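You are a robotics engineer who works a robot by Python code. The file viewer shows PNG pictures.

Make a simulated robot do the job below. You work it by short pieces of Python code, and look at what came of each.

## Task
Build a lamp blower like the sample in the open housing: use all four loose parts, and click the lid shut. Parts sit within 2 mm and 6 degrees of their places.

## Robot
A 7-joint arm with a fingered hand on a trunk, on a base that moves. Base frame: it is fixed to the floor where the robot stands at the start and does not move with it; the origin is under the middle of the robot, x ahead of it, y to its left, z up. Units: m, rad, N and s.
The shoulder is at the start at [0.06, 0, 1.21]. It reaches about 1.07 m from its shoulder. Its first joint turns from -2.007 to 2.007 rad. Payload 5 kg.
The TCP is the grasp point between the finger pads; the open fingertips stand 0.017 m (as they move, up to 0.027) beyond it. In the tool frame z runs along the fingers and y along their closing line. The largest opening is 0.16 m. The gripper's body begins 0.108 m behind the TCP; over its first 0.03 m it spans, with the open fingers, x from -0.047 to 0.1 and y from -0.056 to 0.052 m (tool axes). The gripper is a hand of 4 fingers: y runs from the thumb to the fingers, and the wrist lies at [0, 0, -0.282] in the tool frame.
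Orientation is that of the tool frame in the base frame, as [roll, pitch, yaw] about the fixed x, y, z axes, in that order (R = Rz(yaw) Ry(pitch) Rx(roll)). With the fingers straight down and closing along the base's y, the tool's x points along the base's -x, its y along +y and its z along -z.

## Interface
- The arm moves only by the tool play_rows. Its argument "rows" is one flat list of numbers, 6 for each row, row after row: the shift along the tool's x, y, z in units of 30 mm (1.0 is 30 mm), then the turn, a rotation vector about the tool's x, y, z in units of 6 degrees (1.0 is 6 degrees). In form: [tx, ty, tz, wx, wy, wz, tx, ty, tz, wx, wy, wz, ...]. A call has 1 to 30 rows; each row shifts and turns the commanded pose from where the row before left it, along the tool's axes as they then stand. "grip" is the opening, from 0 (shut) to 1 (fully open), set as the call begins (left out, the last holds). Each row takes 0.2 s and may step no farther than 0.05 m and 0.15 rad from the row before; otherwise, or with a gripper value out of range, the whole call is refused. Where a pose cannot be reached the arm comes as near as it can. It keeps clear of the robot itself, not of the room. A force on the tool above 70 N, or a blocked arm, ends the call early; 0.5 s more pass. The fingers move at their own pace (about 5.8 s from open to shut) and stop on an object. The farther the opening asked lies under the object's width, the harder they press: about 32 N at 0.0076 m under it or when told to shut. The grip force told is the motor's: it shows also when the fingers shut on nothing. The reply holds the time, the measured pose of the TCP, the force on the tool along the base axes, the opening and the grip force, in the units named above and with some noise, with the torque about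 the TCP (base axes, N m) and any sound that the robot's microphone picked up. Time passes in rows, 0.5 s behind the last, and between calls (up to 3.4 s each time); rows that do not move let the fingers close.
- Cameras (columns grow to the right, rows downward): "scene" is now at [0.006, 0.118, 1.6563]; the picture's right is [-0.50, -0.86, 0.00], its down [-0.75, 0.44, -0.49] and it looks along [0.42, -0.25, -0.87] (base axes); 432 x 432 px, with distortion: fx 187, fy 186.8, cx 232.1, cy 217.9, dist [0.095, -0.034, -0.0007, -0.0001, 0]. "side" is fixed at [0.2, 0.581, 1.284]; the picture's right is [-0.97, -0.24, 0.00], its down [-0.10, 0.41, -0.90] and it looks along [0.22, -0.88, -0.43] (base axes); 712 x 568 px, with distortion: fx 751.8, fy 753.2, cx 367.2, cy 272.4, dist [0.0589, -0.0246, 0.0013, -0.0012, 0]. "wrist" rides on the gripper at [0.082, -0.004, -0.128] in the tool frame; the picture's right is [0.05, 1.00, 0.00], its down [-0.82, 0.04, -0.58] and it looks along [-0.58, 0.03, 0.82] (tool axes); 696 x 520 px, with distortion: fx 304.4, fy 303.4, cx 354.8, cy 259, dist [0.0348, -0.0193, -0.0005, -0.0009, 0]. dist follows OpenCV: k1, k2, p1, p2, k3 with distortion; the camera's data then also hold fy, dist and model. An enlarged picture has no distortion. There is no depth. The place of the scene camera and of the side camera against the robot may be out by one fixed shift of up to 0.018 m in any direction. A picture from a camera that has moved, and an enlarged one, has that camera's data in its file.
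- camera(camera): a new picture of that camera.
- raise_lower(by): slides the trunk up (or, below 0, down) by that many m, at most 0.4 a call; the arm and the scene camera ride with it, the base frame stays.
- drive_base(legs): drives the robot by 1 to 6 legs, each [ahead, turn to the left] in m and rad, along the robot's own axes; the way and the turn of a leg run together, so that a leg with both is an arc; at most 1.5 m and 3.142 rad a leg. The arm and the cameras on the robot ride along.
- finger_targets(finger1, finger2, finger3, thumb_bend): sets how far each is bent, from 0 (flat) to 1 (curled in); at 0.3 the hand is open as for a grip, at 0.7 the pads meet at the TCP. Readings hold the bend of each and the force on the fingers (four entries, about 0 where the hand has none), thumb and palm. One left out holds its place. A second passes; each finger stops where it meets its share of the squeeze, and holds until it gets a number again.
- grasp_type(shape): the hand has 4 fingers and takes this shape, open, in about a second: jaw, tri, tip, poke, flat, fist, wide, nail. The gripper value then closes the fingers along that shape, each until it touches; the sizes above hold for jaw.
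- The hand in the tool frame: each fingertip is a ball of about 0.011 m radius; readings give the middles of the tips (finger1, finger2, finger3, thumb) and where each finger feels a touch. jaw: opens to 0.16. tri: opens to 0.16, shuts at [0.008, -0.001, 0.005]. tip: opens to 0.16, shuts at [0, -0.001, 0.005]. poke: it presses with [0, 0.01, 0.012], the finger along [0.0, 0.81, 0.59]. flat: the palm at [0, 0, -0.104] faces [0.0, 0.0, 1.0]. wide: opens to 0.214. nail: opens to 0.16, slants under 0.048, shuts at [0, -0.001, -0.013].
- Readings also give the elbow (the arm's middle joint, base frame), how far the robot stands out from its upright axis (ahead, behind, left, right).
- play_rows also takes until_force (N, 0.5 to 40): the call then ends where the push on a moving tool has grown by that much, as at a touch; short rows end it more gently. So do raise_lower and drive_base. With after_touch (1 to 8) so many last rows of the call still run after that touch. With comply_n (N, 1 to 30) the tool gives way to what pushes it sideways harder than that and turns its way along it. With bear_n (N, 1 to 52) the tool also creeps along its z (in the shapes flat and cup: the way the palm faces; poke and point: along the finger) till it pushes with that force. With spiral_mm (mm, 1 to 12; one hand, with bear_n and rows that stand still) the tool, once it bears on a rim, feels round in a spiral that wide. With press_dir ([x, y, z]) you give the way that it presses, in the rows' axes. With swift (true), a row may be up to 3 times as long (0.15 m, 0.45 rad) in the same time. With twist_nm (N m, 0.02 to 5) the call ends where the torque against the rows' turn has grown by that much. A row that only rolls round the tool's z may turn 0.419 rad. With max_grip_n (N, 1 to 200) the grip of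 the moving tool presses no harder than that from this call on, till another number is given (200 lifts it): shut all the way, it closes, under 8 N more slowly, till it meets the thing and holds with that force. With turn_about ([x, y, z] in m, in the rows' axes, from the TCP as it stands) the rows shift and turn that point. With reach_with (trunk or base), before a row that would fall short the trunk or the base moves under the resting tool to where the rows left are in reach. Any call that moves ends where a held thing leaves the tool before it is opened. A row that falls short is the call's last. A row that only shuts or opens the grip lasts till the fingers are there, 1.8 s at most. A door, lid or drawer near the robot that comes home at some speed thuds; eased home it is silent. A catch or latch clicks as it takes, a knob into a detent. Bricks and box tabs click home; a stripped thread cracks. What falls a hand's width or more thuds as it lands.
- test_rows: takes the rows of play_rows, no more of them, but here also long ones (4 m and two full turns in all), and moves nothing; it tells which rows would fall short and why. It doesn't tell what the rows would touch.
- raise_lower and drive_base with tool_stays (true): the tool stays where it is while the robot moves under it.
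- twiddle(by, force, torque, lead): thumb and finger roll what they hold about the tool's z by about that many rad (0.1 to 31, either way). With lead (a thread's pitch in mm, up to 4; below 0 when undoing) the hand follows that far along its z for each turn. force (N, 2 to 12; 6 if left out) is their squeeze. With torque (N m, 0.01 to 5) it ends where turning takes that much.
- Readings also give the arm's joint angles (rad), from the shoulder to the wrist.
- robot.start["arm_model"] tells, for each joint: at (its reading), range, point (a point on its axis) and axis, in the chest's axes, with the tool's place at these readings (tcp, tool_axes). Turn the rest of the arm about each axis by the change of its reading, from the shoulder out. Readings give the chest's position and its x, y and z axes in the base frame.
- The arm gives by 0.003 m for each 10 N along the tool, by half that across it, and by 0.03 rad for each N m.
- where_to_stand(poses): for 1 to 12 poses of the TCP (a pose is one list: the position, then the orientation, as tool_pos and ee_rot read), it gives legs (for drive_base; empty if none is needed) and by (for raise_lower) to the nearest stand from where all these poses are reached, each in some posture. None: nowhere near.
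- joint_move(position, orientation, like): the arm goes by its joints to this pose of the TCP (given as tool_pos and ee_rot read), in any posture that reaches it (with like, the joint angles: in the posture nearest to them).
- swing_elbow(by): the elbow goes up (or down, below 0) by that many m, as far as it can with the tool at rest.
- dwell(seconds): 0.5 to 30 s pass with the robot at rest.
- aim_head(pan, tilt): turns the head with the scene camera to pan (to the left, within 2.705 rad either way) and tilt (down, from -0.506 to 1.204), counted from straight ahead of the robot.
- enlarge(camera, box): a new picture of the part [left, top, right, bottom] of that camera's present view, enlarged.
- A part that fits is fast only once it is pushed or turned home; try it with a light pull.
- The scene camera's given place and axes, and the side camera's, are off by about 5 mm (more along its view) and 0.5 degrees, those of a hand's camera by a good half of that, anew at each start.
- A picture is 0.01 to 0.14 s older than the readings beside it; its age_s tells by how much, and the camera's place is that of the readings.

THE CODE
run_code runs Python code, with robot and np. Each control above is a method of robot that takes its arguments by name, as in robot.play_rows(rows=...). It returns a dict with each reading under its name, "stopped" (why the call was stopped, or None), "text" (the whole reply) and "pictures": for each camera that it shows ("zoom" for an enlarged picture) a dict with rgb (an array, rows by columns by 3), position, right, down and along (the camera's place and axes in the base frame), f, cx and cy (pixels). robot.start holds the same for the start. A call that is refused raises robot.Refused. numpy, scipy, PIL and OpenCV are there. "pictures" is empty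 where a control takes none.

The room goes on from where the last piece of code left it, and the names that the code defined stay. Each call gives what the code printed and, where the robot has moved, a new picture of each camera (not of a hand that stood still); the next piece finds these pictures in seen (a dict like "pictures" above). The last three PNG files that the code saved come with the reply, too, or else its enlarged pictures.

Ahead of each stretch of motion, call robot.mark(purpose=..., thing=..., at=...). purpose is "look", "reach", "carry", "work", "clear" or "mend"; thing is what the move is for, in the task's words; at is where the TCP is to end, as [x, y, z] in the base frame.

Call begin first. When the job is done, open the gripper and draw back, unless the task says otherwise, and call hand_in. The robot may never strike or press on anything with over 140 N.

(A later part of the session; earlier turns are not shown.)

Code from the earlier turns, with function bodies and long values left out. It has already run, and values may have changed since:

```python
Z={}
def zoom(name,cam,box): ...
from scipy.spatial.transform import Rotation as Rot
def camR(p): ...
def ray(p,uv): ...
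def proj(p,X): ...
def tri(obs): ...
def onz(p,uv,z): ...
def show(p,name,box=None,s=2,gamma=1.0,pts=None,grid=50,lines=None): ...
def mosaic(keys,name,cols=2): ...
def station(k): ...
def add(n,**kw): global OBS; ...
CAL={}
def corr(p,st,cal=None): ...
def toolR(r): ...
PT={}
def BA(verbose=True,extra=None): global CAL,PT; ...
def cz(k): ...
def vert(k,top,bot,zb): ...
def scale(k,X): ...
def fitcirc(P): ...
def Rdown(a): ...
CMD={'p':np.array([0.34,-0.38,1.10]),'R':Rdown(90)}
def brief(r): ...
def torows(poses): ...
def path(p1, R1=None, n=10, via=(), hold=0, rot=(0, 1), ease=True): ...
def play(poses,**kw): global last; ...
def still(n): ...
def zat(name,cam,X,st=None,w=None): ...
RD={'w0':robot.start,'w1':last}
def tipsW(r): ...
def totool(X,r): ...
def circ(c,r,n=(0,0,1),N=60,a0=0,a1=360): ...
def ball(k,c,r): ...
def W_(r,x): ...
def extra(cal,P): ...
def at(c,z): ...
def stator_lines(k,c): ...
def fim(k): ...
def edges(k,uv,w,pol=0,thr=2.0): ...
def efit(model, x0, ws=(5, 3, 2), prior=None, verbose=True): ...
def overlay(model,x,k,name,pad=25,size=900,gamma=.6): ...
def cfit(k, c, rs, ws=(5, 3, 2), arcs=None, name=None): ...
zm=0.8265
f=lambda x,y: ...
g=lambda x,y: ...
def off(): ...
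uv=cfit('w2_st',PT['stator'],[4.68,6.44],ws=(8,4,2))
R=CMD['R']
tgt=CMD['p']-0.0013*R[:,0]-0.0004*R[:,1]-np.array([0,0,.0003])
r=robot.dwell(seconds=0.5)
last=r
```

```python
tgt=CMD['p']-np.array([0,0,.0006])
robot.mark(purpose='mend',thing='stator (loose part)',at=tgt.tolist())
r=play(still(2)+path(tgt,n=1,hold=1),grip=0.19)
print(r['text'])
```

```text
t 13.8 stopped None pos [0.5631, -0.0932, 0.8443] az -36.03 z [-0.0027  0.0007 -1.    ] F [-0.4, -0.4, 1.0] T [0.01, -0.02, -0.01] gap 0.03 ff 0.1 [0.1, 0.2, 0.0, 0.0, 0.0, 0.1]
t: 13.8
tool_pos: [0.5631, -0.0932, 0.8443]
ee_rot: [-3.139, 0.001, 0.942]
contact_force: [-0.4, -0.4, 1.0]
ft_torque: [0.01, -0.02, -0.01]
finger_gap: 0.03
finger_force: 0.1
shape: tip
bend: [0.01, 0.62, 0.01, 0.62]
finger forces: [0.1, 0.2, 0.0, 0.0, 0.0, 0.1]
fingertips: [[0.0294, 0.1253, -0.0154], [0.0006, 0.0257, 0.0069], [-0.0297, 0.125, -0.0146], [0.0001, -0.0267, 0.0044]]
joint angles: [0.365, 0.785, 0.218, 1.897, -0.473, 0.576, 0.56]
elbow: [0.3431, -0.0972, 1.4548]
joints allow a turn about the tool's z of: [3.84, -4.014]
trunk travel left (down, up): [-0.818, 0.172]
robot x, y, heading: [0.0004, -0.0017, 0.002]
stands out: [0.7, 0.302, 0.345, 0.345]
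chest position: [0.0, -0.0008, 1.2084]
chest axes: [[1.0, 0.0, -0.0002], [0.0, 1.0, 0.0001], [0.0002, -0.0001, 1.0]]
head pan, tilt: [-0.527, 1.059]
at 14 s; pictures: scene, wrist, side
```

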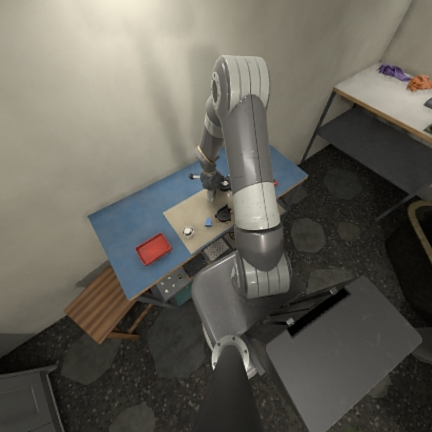

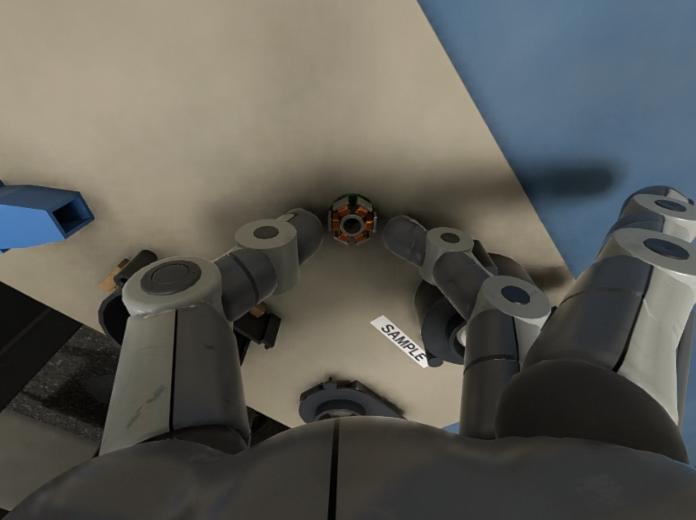

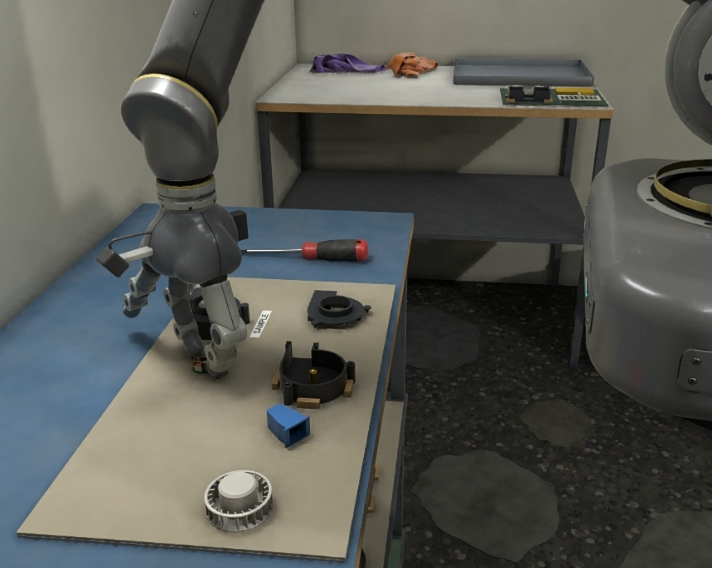

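```python
RD['w4']=last
zat('w4_st','wrist',PT['stator'],'w4'); zat('w4_lab','wrist',(PT['lab1']+PT['lab3'])/2,'w4'); zat('s4_f','side',PT['stator'])
def seg(a,b,N=20,t0=.08,t1=.92): t=np.linspace(t0,t1,N)[:,None]; return np.array(a)*(1-t)+np.array(b)*t
def localize(st,curves,ws=(10,5,2.5),rot=0.0025):
    # refine a wrist station from fixed features: curves=[(key,pts3d)]
    CAL[st]=np.zeros(6); tcp=np.array(RD[st]['tool_pos'])
    def m(x):
        dR=Rot.from_rotvec(x[3:]/1e3).as_matrix()
        return [(c[0],(c[1]-tcp-x[:3]/1e3)@dR+tcp)+tuple(c[2:]) for c in curves]
    x=efit(m,np.zeros(6),ws,prior=[.5,.5,.5]+[rot*500]*3); CAL[st]=x/1e3
def labcurves(k): return [(k,seg(PT['lab3'],PT['lab4'])),(k,seg(PT['lab3'],PT['lab2'])),(k,seg(PT['lab4'],PT['lab1'],t1=.6)),(k,circ(PT['searA'],.00516,a0=130,a1=330))]
for s in ['w2','w4']: localize(s,labcurves(s+'_lab'))
for k in ['w2_st','w4_st']:
    c=PT['stator'] if k=='w2_st' else PT['stator']+0.002*CMD['R'][:,0]
    uv=cfit(k,c,[4.68,6.44],ws=(10,4,2),name='b'); X=onz(cz(k),uv,c[2]); s=station(k); print(X,totool(X-CAL[s][:3],RD[s]))
mosaic(['w4_st','s4_f','w2_st','s2_f'],'a')
```

```text
[ 0.78 -0.04 -0.53  0.13  1.52  0.07] n/med [(20, 0.1), (20, 0.12), (20, 0.24), (57, 0.1)]
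[ 0.28 -2.03 -0.63  0.05  0.09 -0.02] n/med [(20, 0.12), (20, 0.16), (20, 0.22), (56, 0.09)]
[562.56 -92.95   4.69   6.46] n/med [(60, 0.28), (58, 0.59)]
[ 0.5626 -0.0929  0.8378] [-0.0014 -0.0014  0.0081]
[563.89 -91.12   4.69   6.44] n/med [(60, 0.27), (56, 0.66)]
[ 0.5639 -0.0911  0.8378] [ 0.0036 -0.002   0.0059]
at 14 s; pictures: b.png, a.png
```

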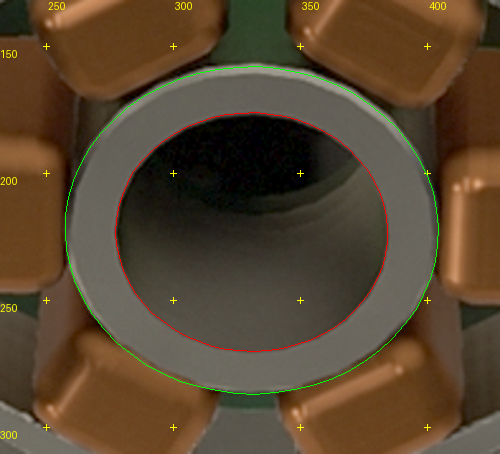

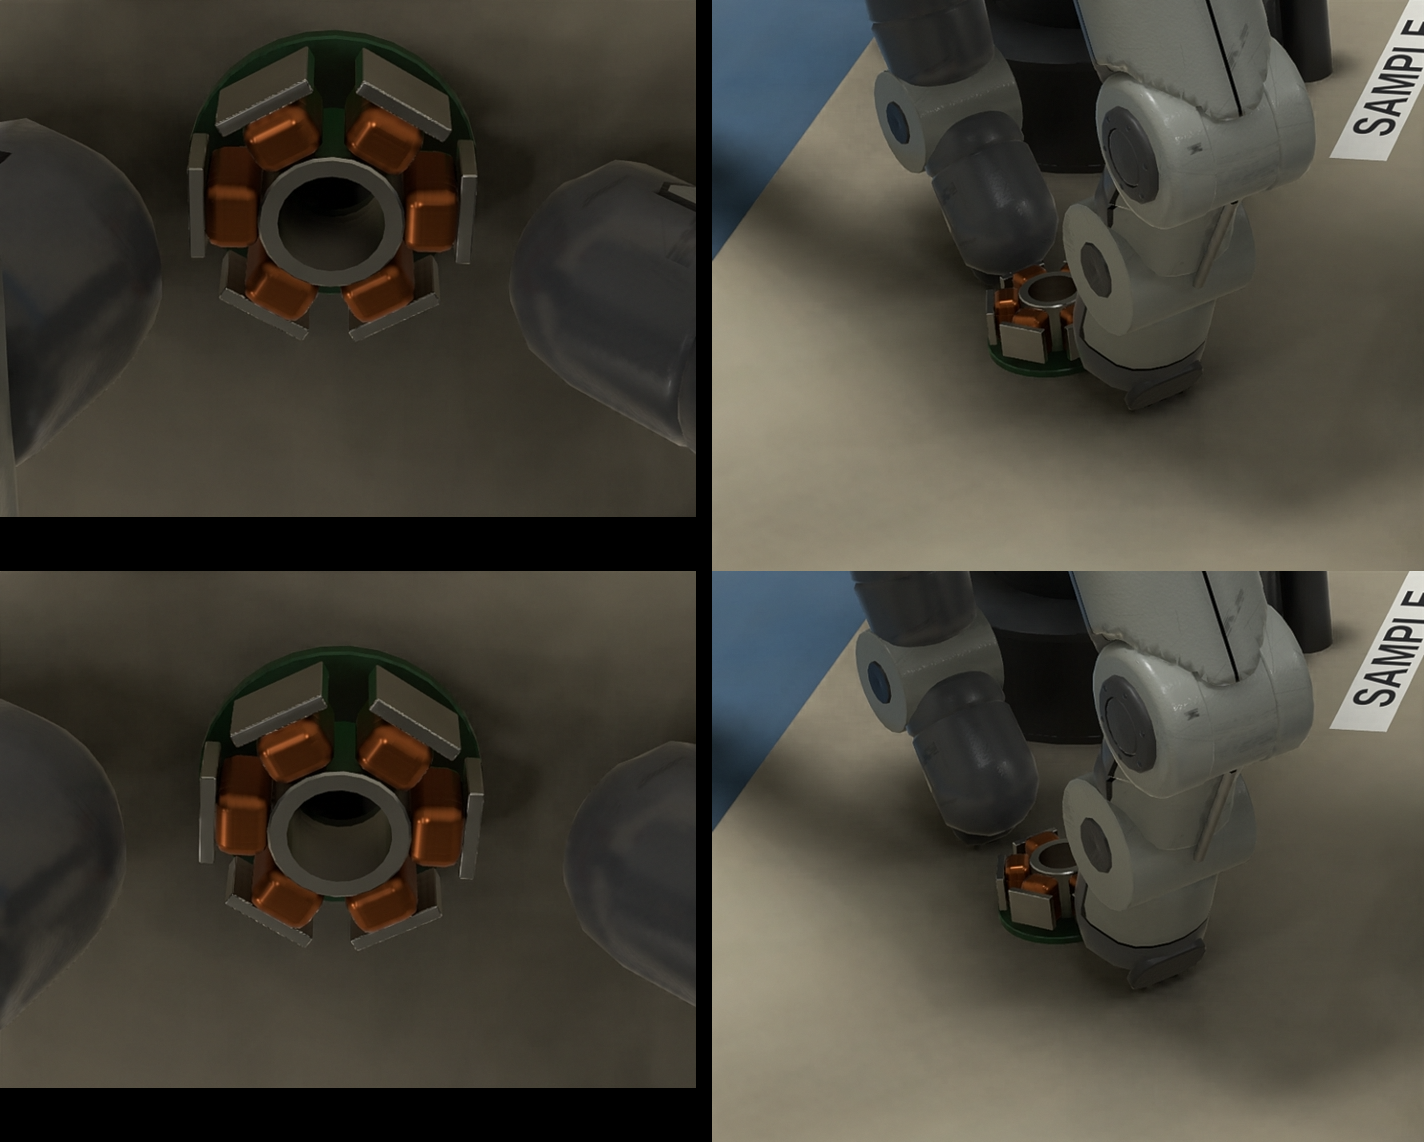

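```python
c=np.array([.5639,-.0911,PT['stator'][2]])
uv=cfit('s4_f',c,[4.68,6.58],ws=(5,3,2),arcs=[(-90,120)]*2,name='b'); S4=onz(cz('s4_f'),uv,c[2])
uv=cfit('s2_f',PT['stator'],[4.68,6.58],ws=(5,3,2),arcs=[(-90,110)]*2); S2=onz(cz('s2_f'),uv,c[2]); print(S4,S2,PT['stator'])
for s,S in [('w2',S2),('w4',S4)]:
    localize(s,labcurves(s+'_lab')+[(s+'_st',circ(S,.00468)),(s+'_st',circ(S,.00645))],ws=(14,8,4,2.5))
    print(s,'tcp',np.array(RD[s]['tool_pos'])+CAL[s][:3],'stator in tool',totool(S-CAL[s][:3],RD[s]))
print(CMD['p'])
```

```text
[563.78 -91.     4.81   6.63] n/med [(56, 0.34), (60, 0.33)]
[562.6  -92.88   4.68   6.57] n/med [(56, 0.24), (54, 0.55)]
[ 0.5638 -0.091   0.8378] [ 0.5626 -0.0929  0.8378] [ 0.5626 -0.0929  0.8378]
[ 0.8   0.01 -0.56 -0.44  1.76  0.07] n/med [(20, 0.13), (20, 0.17), (20, 0.27), (57, 0.07), (60, 0.46), (59, 0.49)]
w2 tcp [ 0.5646 -0.0926  0.8458] stator in tool [-0.0014 -0.0014  0.008 ]
[ 0.17 -1.92 -0.6  -0.35  0.07  1.31] n/med [(20, 0.14), (20, 0.25), (20, 0.15), (56, 0.1), (60, 0.41), (55, 0.58)]
w4 tcp [ 0.5633 -0.0951  0.8437] stator in tool [ 0.0036 -0.002   0.0059]
[ 0.5627 -0.0937  0.8449]
at 14 s; pictures: b.png
```

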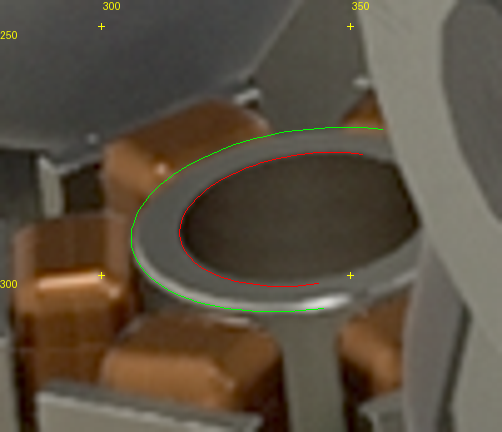

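```python
R=CMD['R']; tgt=CMD['p']+0.0036*R[:,0]-0.0012*R[:,1]+np.array([0,0,.0015])
robot.mark(purpose='mend',thing='stator (loose part)',at=tgt.tolist())
r=play(path(tgt,n=2,hold=1))
s='w5';RD[s]=last
zat(s+'_st','wrist',S4,s); zat(s+'_lab','wrist',(PT['lab1']+PT['lab3'])/2,s)
localize(s,labcurves(s+'_lab')+[(s+'_st',circ(S4,.00468)),(s+'_st',circ(S4,.00645))],ws=(14,8,4,2.5))
print(s,'tcp',np.array(RD[s]['tool_pos'])+CAL[s][:3],'stator in tool',totool(S4-CAL[s][:3],RD[s]),CMD['p'])
show(Z[s+'_st'],'a',s=1.3,lines=[proj(cz(s+'_st'),circ(S4,.00468))])
```

```text
t 14.4 stopped None pos [0.5637, -0.0895, 0.8468] az -36.03 z [-0.0027  0.0007 -1.    ] F [0.0, 0.0, 0.5] T [0.02, 0.02, 0.02] gap 0.03 ff 0.1 [0.0, 0.0, 0.0, 0.0, 0.0, 0.0]
[ 0.93 -1.08 -0.04 -0.18 -0.34  1.58] n/med [(20, 0.16), (20, 0.23), (20, 0.14), (57, 0.09), (60, 0.37), (60, 0.64)]
w5 tcp [ 0.5646 -0.0906  0.8468] stator in tool [-0.0008 -0.0004  0.009 ] [ 0.5639 -0.09    0.8464]
at 14 s; pictures: scene, wrist, side, a.png
```

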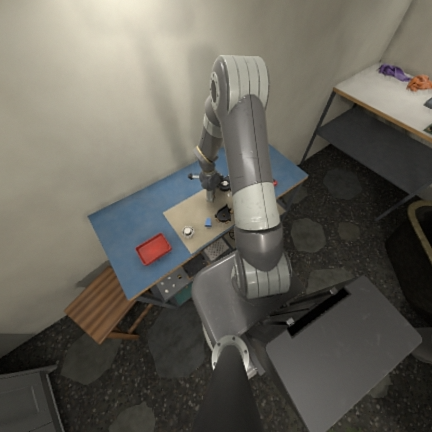

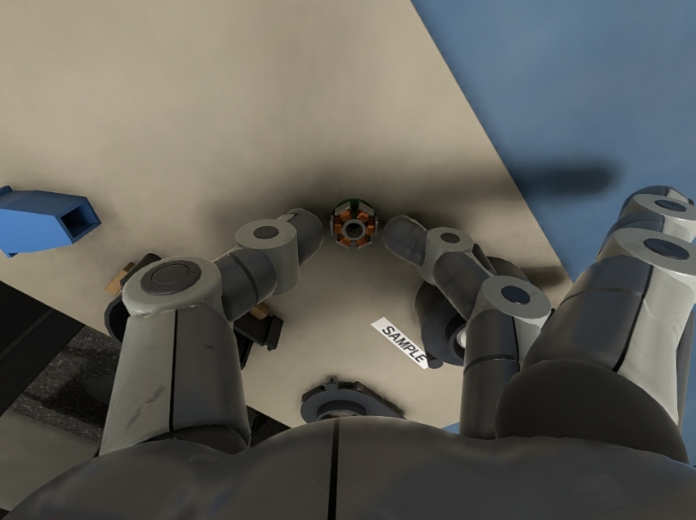

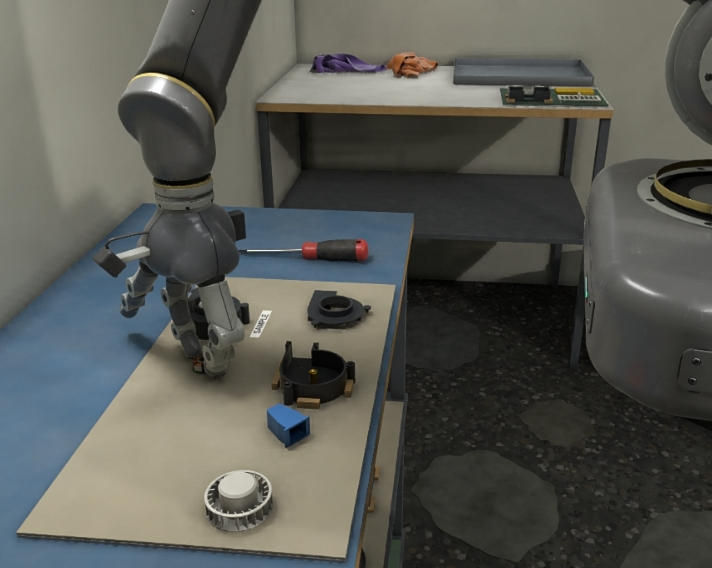

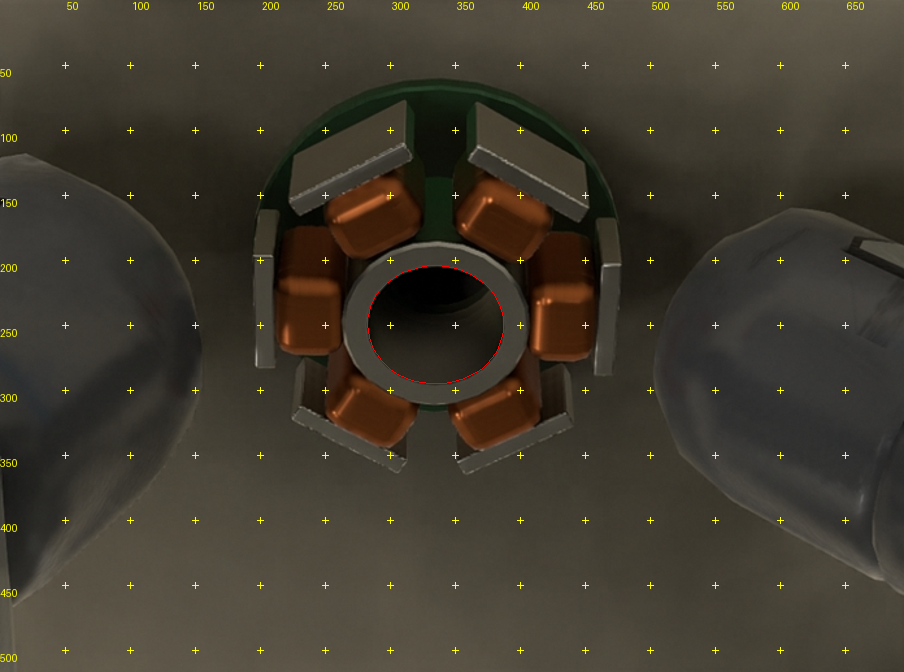

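```python
tgt=CMD['p']-np.array([0,0,.0008])
robot.mark(purpose='reach',thing='stator (loose part)',at=tgt.tolist())
r=play(path(tgt,n=1))
r=robot.finger_targets(finger1=0.0,finger2=0.7,finger3=0.0,thumb_bend=0.7); last=r; print(r['text'])
s='w6';RD[s]=last
zat(s+'_st','wrist',S4,s); zat(s+'_lab','wrist',(PT['lab1']+PT['lab3'])/2,s); zat('s6_f','side',PT['stator'])
mosaic([s+'_st','s6_f'],'a')
```

```text
t 14.9 stopped None pos [0.5644, -0.0897, 0.846] az -36.03 z [-0.0027  0.0007 -1.    ] F [-0.3, 0.1, -0.5] T [0.01, 0.0, 0.01] gap 0.03 ff 0.0 [0.1, 0.1, 0.0, 0.0, 0.0, 0.0]
t: 16.2
tool_pos: [0.563, -0.0894, 0.8481]
ee_rot: [-3.139, 0.001, 0.942]
contact_force: [-1.7, -0.6, 3.6]
mean force: [-0.5, 0.49, 1.32]
ft_torque: [-0.03, -0.01, 0.03]
finger_gap: 0.1378
finger_force: 4.0
shape: fingers
bend: [0.0, 0.63, 0.0, 0.68]
finger forces: [0.1, 4.7, 0.0, 0.0, 3.4, 0.0]
fingertips: [[0.0297, 0.126, -0.0155], [0.0, 0.0232, 0.0091], [-0.0302, 0.127, -0.0169], [-0.0005, -0.0221, 0.0073]]
touch: [-, [0.0002, 0.0177, 0.0153], -, [0.0003, -0.0148, 0.012]]
joint angles: [0.358, 0.782, 0.22, 1.895, -0.471, 0.581, 0.564]
elbow: [0.3439, -0.0966, 1.4585]
trunk travel left (down, up): [-0.818, 0.172]
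robot x, y, heading: [0.0004, -0.0017, 0.002]
stands out: [0.702, 0.302, 0.345, 0.345]
chest position: [-0.0004, -0.0006, 1.2085]
chest axes: [[1.0, 0.0, 0.0002], [0.0, 1.0, -0.0001], [-0.0002, 0.0001, 1.0]]
head pan, tilt: [-0.527, 1.059]
at 16 s; pictures: scene, wrist, side, a.png
```

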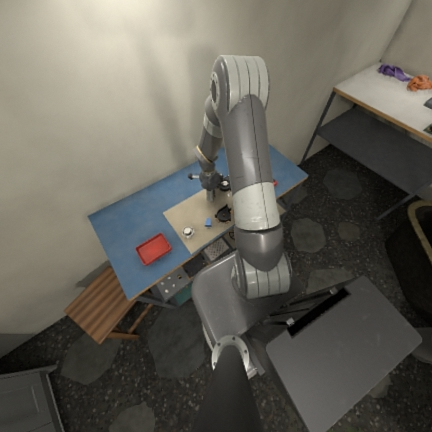

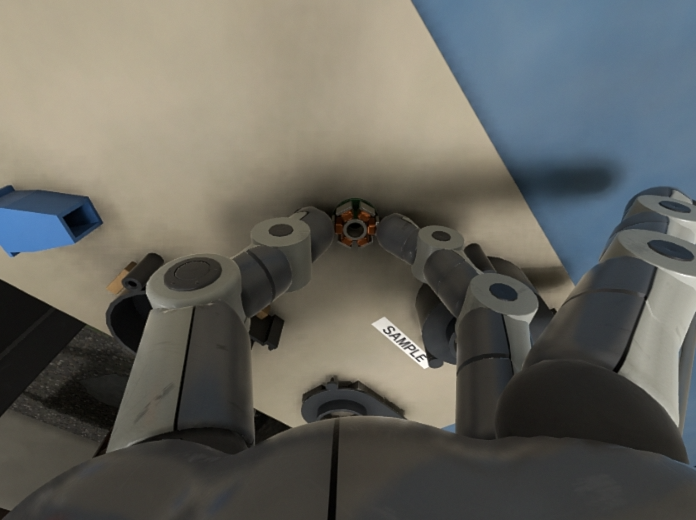

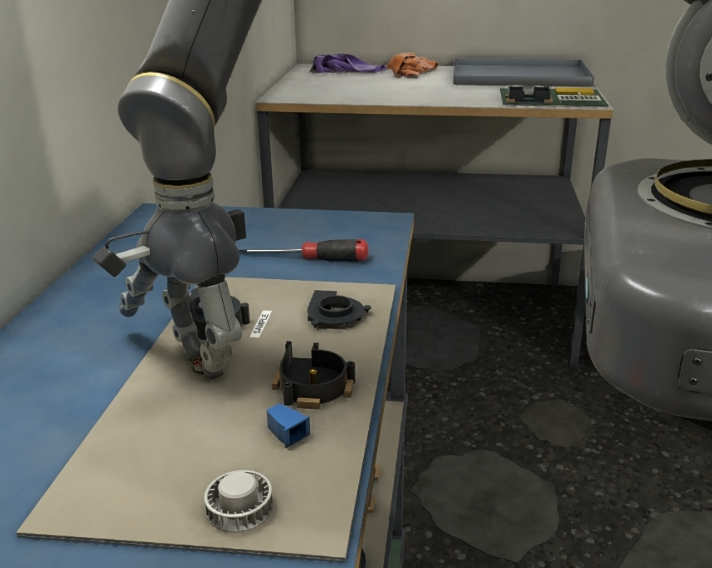

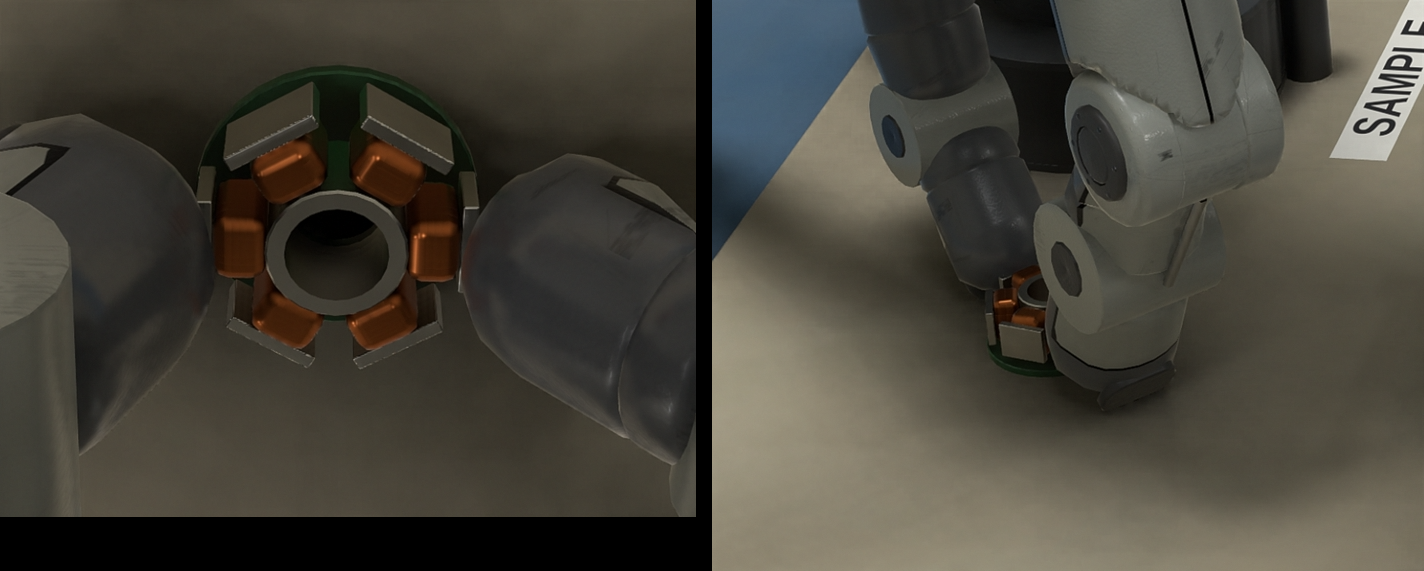

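```python
p0=CMD['p'].copy(); tgt=p0+np.array([-0.02,0,.036])
robot.mark(purpose='carry',thing='stator (loose part)',at=[0.431,-0.086,0.862])
r=play(path(tgt,n=8,via=[p0+[0,0,.028]],hold=1)); print(r['fingertips'],r.get('touch'))
s='w7';RD[s]=last; c=W_(last,[0,0,.01])
zat(s+'_st','wrist',c,s); zat(s+'_lab','wrist',(PT['lab1']+PT['lab3'])/2,s); zat('s7_f','side',c)
zat(s+'_d','wrist',(PT['dn1']+PT['dn2'])/2,s)
mosaic([s+'_st','s7_f'],'a')
```

```text
t: 17.4
t 17.4 stopped stopped in row 5: the held thing left the tool; the commanded pose is now the measured one pos [0.5564, -0.0903, 0.8711] az -36.03 z [-0.0011 -0.0005 -1.    ] F [0.3, 0.8, -0.2] T [0.0, -0.02, 0.0] gap 0.1281 ff 0.0 [0.1, 0.1, 0.0, 0.0, 0.0, 0.1]
[[0.0297, 0.126, -0.0155], [-0.0003, 0.0199, 0.0096], [-0.0302, 0.127, -0.0169], [0.0003, -0.0115, 0.0042]] None
at 17 s; pictures: scene, wrist, side, a.png
```

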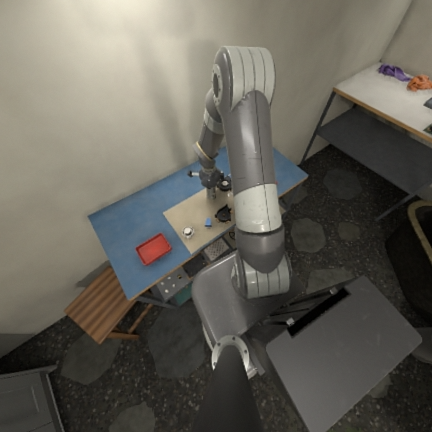

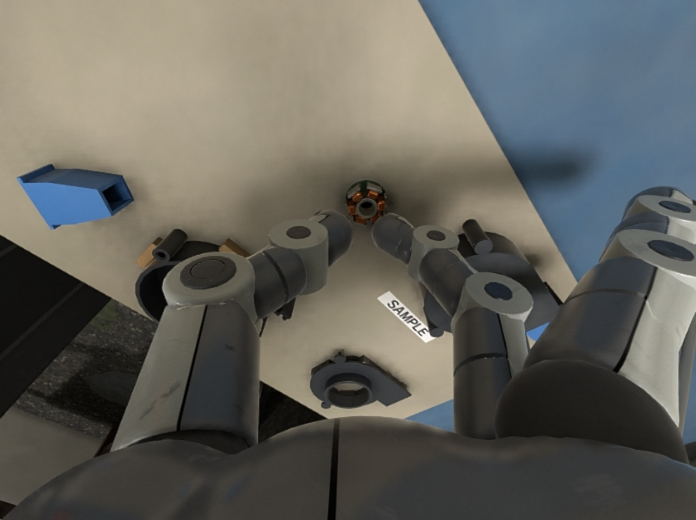

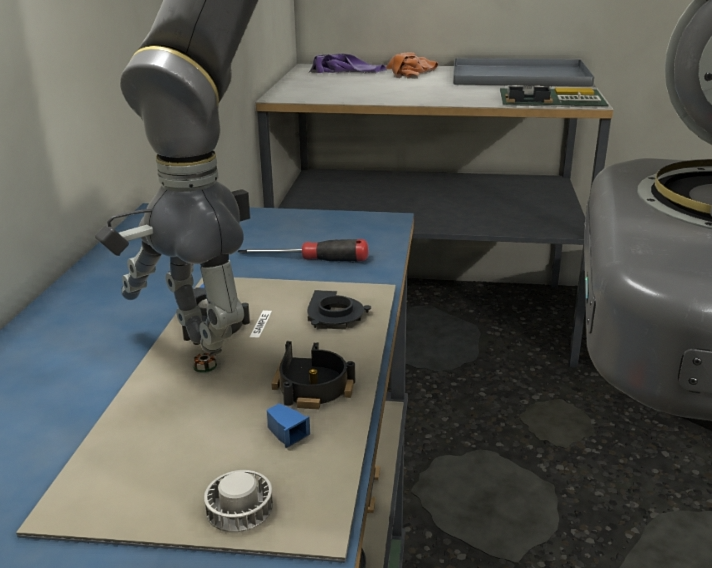

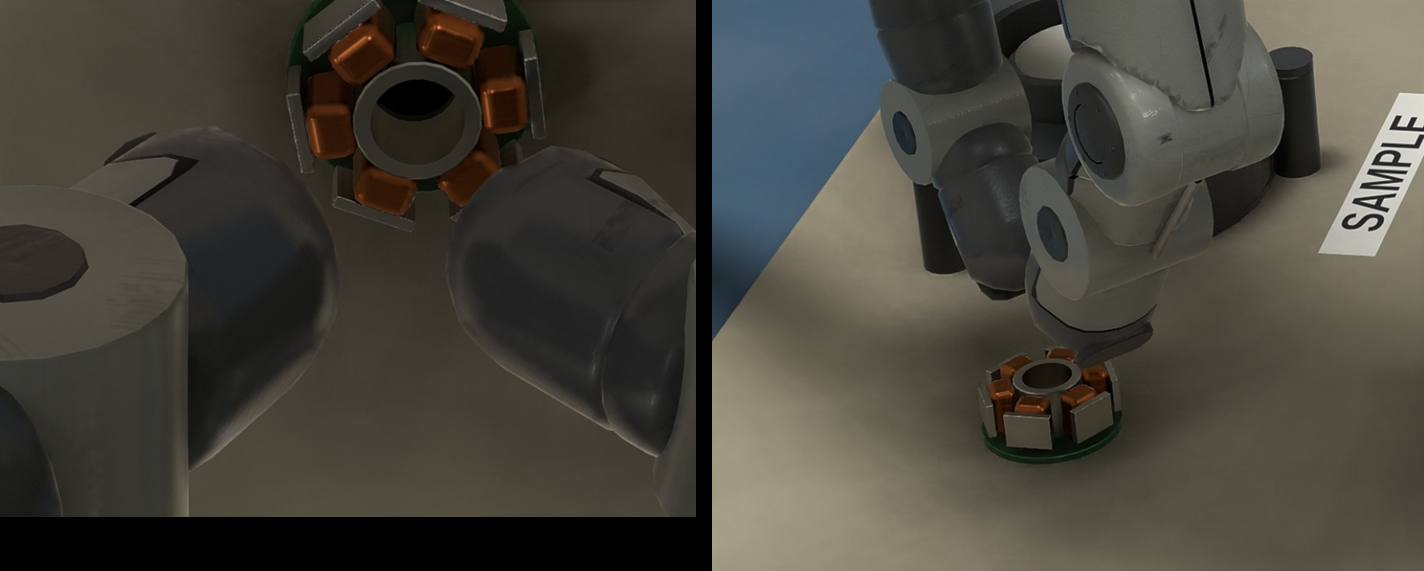

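```python
c=S4.copy()
uv=cfit('s6_f',c,[4.68,6.58],ws=(5,3,2),arcs=[(-70,90)]*2); S6=onz(cz('s6_f'),uv,c[2])
s='w6'; localize(s,labcurves(s+'_lab')+[(s+'_st',circ(S4,.00468)),(s+'_st',circ(S4,.00645))],ws=(14,8,4,2.5))
print(S6,s,'tcp',np.array(RD[s]['tool_pos'])+CAL[s][:3],'stator in tool',totool(S4-CAL[s][:3],RD[s]))
s='w6'
for nm,k,uv,x in [('thumb dip','s6_f',(352,264),.0126),('finger dip','s6_f',(180,136),.0107)]:
    o,d=ray(cz(k),uv); o=totool(o-CAL[s][:3],RD[s]); d=d@toolR(RD[s]); print(nm,o+d*(x-o[0])/d[0])
def tipfit(k,s,c0,r0,a0,a1):
    r=RD[s]; p=cz(k); e=CAL.get(s,np.zeros(6)); R=Rot.from_rotvec(e[3:]).as_matrix()@toolR(r); t=np.array(r['tool_pos'])+e[:3]
    def m(x):
        C=t+R@np.array([0,x[0],x[1]])/1e3; n=C-p['position']; n/=np.linalg.norm(n); u=p['right']-n*(n@p['right']); u/=np.linalg.norm(u); v=np.cross(n,u)
        a=np.radians(np.linspace(a0,a1,50)); return [(k,C+x[2]/1e3*(np.cos(a)[:,None]*u+np.sin(a)[:,None]*v))]
    x=efit(m,[c0[0],c0[1],r0],ws=(12,8,5),prior=[3,3,.1]); return m,x
for k,s,c0,r0,a0,a1 in [('w1_t','w1',(-32.3,4.3),12,-100,40),('w1_f','w1',(30,6.4),10.6,125,280),('w6_st','w6',(-23,7),12,-100,40),('w6_st','w6',(23,9),10.6,125,280)]:
    print(k,end=' '); m,x=tipfit(k,s,c0,r0,a0,a1)
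c=onz(cz('s7_f'),(335,376),c[2]); uv=cfit('s7_f',c,[4.68,6.58],ws=(5,3,2)); S7=onz(cz('s7_f'),uv,c[2]); print(S7)
show(Z['s6_f'],'a',box=[200,180,500,430],s=4,gamma=.5)
show(Z['s7_f'],'b',box=[200,200,500,480],s=4,gamma=.5)
```

```text
[564.18 -91.02   4.64   6.5 ] n/med [(52, 0.24), (53, 0.43)]
[ 0.68 -1.05 -0.02 -0.39 -0.41  3.16] n/med [(20, 0.21), (20, 0.39), (20, 0.15), (57, 0.09), (60, 0.36), (56, 0.68)]
[ 0.5642 -0.091   0.8378] w6 tcp [ 0.5637 -0.0904  0.8481] stator in tool [-0.0004  0.0004  0.0103]
thumb dip [ 0.0126 -0.0323 -0.0157]
finger dip [ 0.0107  0.0396 -0.0102]
w1_t [-32.14   4.75  12.18] n/med [(49, 1.84)]
w1_f [29.42  5.88 10.31] n/med [(48, 0.82)]
w6_st [-23.01   5.66  12.66] n/med [(46, 0.86)]
w6_st [22.07  8.15 10.42] n/med [(48, 0.7)]
[564.27 -94.05   4.67   6.42] n/med [(60, 0.17), (59, 0.41)]
[ 0.5643 -0.094   0.8378]
at 17 s; pictures: a.png, b.png
```

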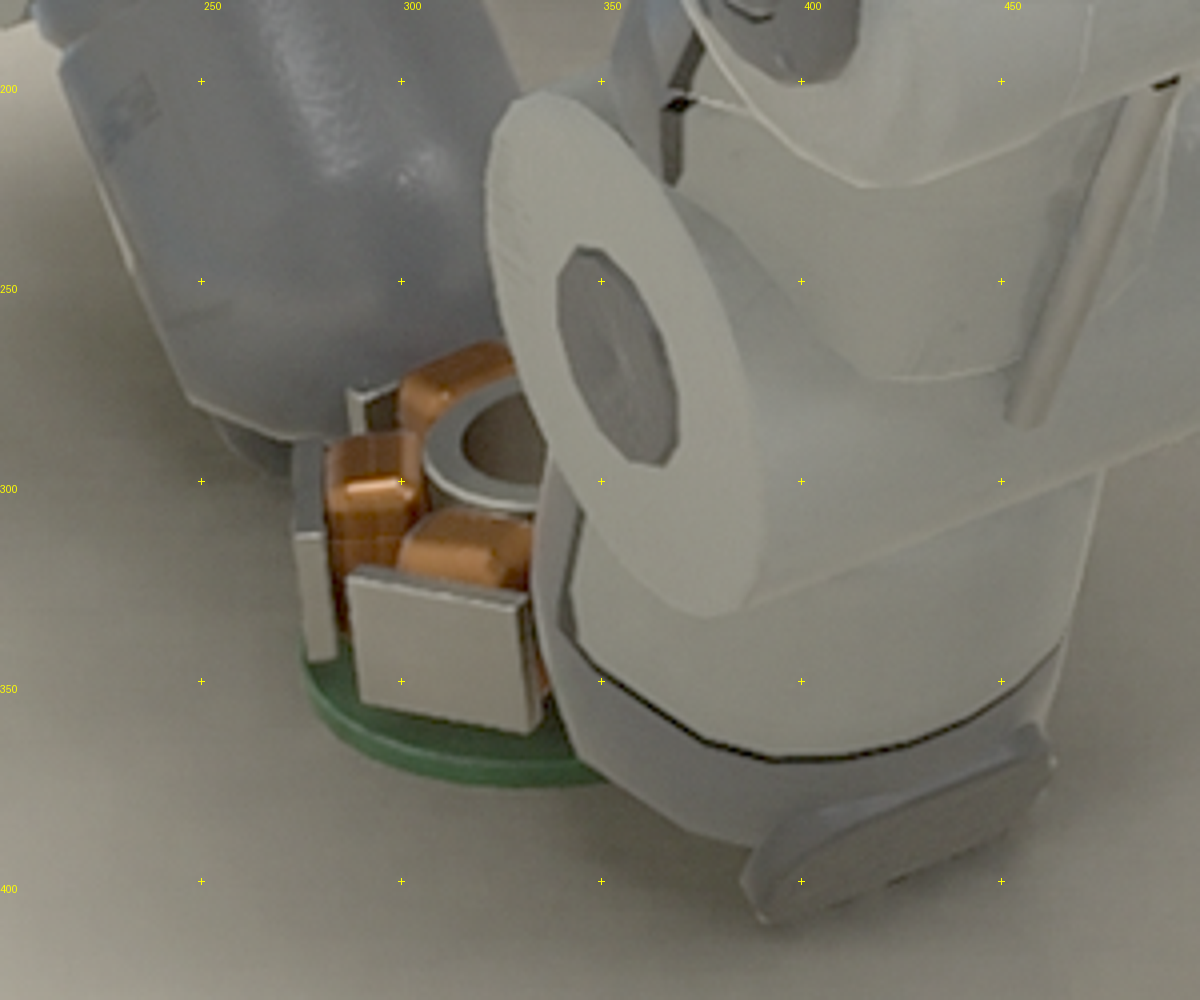

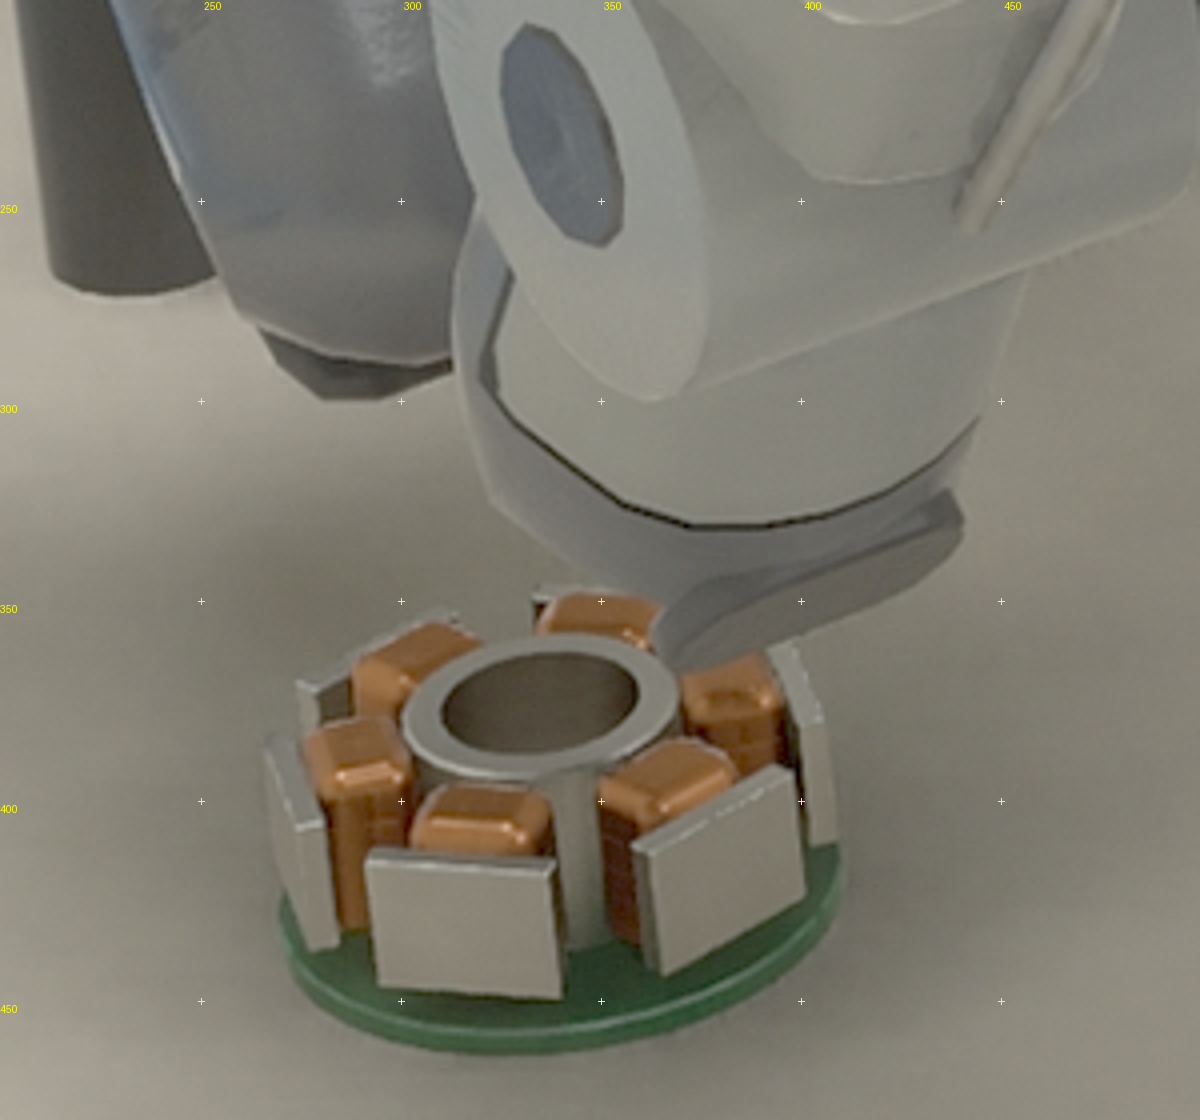

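```python
g=lambda x,y:(200+x/4-.37,200+y/4-.37)
A,B=[onz(cz('s7_f'),g(*uv),zm+.0103) for uv in [(367,862),(553,873)]]; d=B-A; print('flat normal',(np.degrees(np.arctan2(d[1],d[0]))+90)%60-60)
R=Rdown(-23); BIAS=np.array([.0006,-.0008,-.0003])
tgt=at(S7,0.855)+0.0008*R[:,1]-BIAS
robot.mark(purpose='mend',thing='stator (loose part)',at=at(tgt,0.844).tolist())
r=play(path(tgt,R,n=7,via=[at(tgt,0.871)],hold=1),grip=0.22); print(r['shape'],r['bend'],r['fingertips'])
def look_st(s,S):
    RD[s]=last
    zat(s+'_st','wrist',S,s); zat(s+'_lab','wrist',(PT['lab1']+PT['lab3'])/2,s)
    localize(s,labcurves(s+'_lab')+[(s+'_st',circ(S,.00468)),(s+'_st',circ(S,.00645))],ws=(14,8,4,2.5))
    print(s,'tcp',np.array(RD[s]['tool_pos'])+CAL[s][:3],'stator in tool',totool(S-CAL[s][:3],RD[s]),CMD['p'])
    show(Z[s+'_st'],'a',s=1.3,lines=[proj(cz(s+'_st'),circ(S,.00468))])
look_st('w8',S7)
```

```text
flat normal -22.510380373000856
t 19.1 stopped None pos [0.566, -0.094, 0.8543] az -22.85 z [-0.0055  0.0013 -1.    ] F [0.4, -0.1, 0.1] T [0.0, 0.0, -0.02] gap 0.0337 ff 0.1 [0.0, 0.1, 0.0, 0.0, 0.1, 0.0]
tip [0.01, 0.61, 0.01, 0.62] [[0.0296, 0.1246, -0.0148], [0.0005, 0.0282, 0.0071], [-0.0297, 0.1247, -0.015], [0.0002, -0.0296, 0.0046]]
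[ 0.18 -1.41 -0.29 -2.43  0.59  0.54] n/med [(20, 0.15), (20, 0.19), (20, 0.31), (58, 0.1), (60, 0.41), (57, 0.55)]
w8 tcp [ 0.5662 -0.0954  0.854 ] stator in tool [ 0.0005 -0.0022  0.0162] [ 0.5644 -0.0936  0.8553]
at 19 s; pictures: scene, wrist, side, a.png
```

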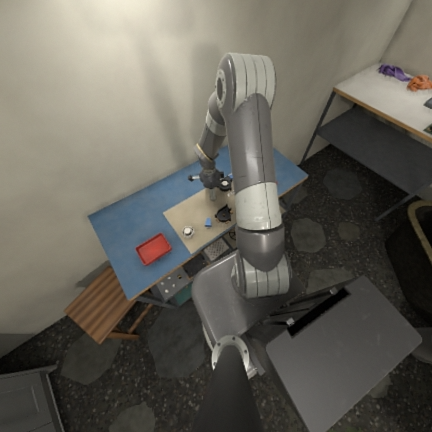

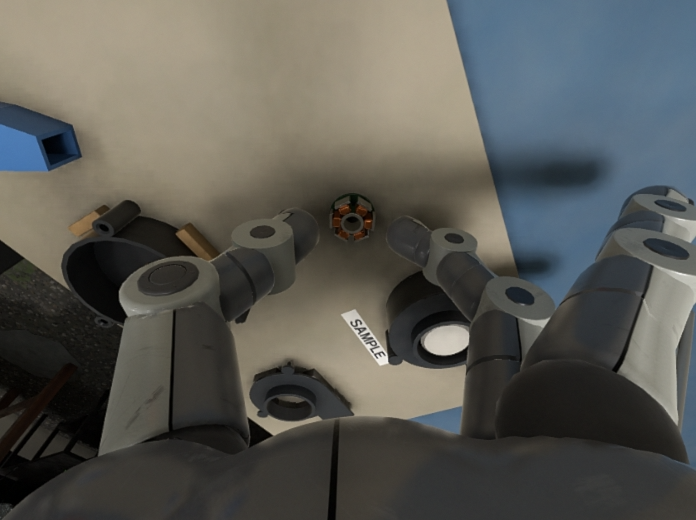

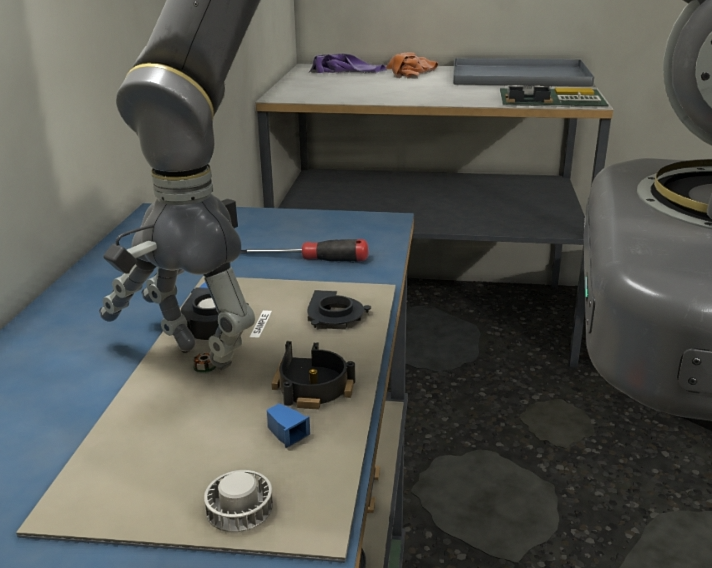

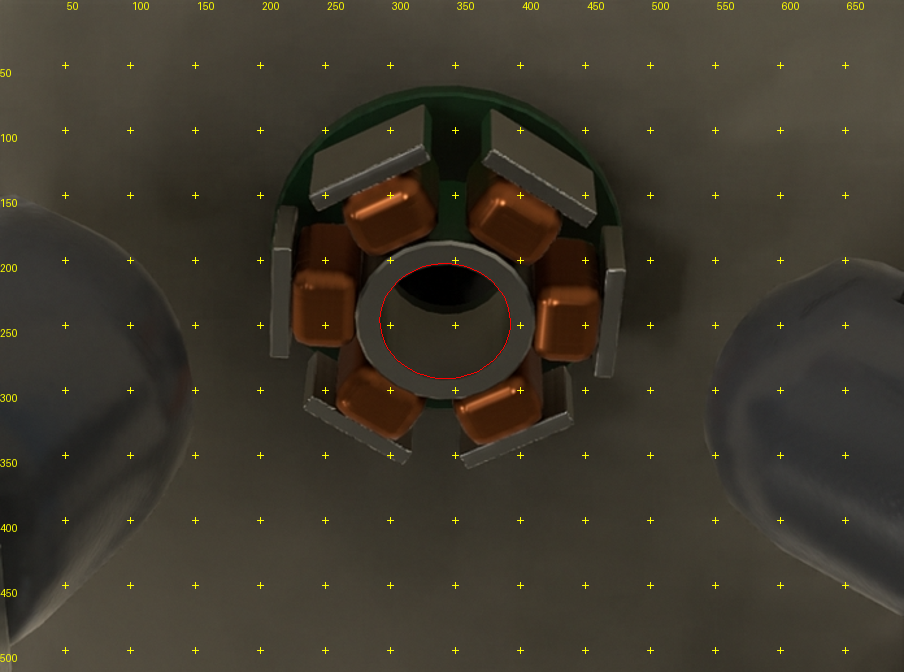

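```python
R=CMD['R']; p1=CMD['p']+0.0003*R[:,0]-0.001*R[:,1]
dz=[.003,.006,.008]+[.008+.0006*i for i in range(1,10)]
robot.mark(purpose='reach',thing='stator (loose part)',at=at(p1,0.844).tolist())
r=play([(p1-[0,0,d],R) for d in dz],until_force=2.0); print(r['fingertips'],r.get('touch'))
look_st('w9',S7)
```

```text
t: 21.2
t 21.2 stopped stopped in row 8: the force on the tool changed by as much as was asked; the commanded pose now lies on the row's line, as far along as the tool got pos [0.5647, -0.0908, 0.8446] az -22.91 z [-0.0053  0.0044 -1.    ] F [-0.1, -0.3, 0.0] T [-0.02, -0.03, -0.01] gap 0.0343 ff 0.0 [0.1, 0.5, 0.0, 0.1, 0.0, 0.1]
[[0.0296, 0.1246, -0.0148], [-0.0009, 0.0281, 0.0053], [-0.0297, 0.1247, -0.015], [0.0, -0.0302, 0.0047]] [None, [0.0006, 0.0272, 0.019], None, None]
[-0.46 -0.64 -0.53 -0.17  1.8   1.28] n/med [(20, 0.13), (20, 0.2), (20, 0.31), (56, 0.08), (60, 0.42), (55, 0.63)]
w9 tcp [ 0.5642 -0.0914  0.8441] stator in tool [-0.0024  0.0011  0.0063] [ 0.5647 -0.0908  0.8446]
at 21 s; pictures: scene, wrist, side, a.png
```

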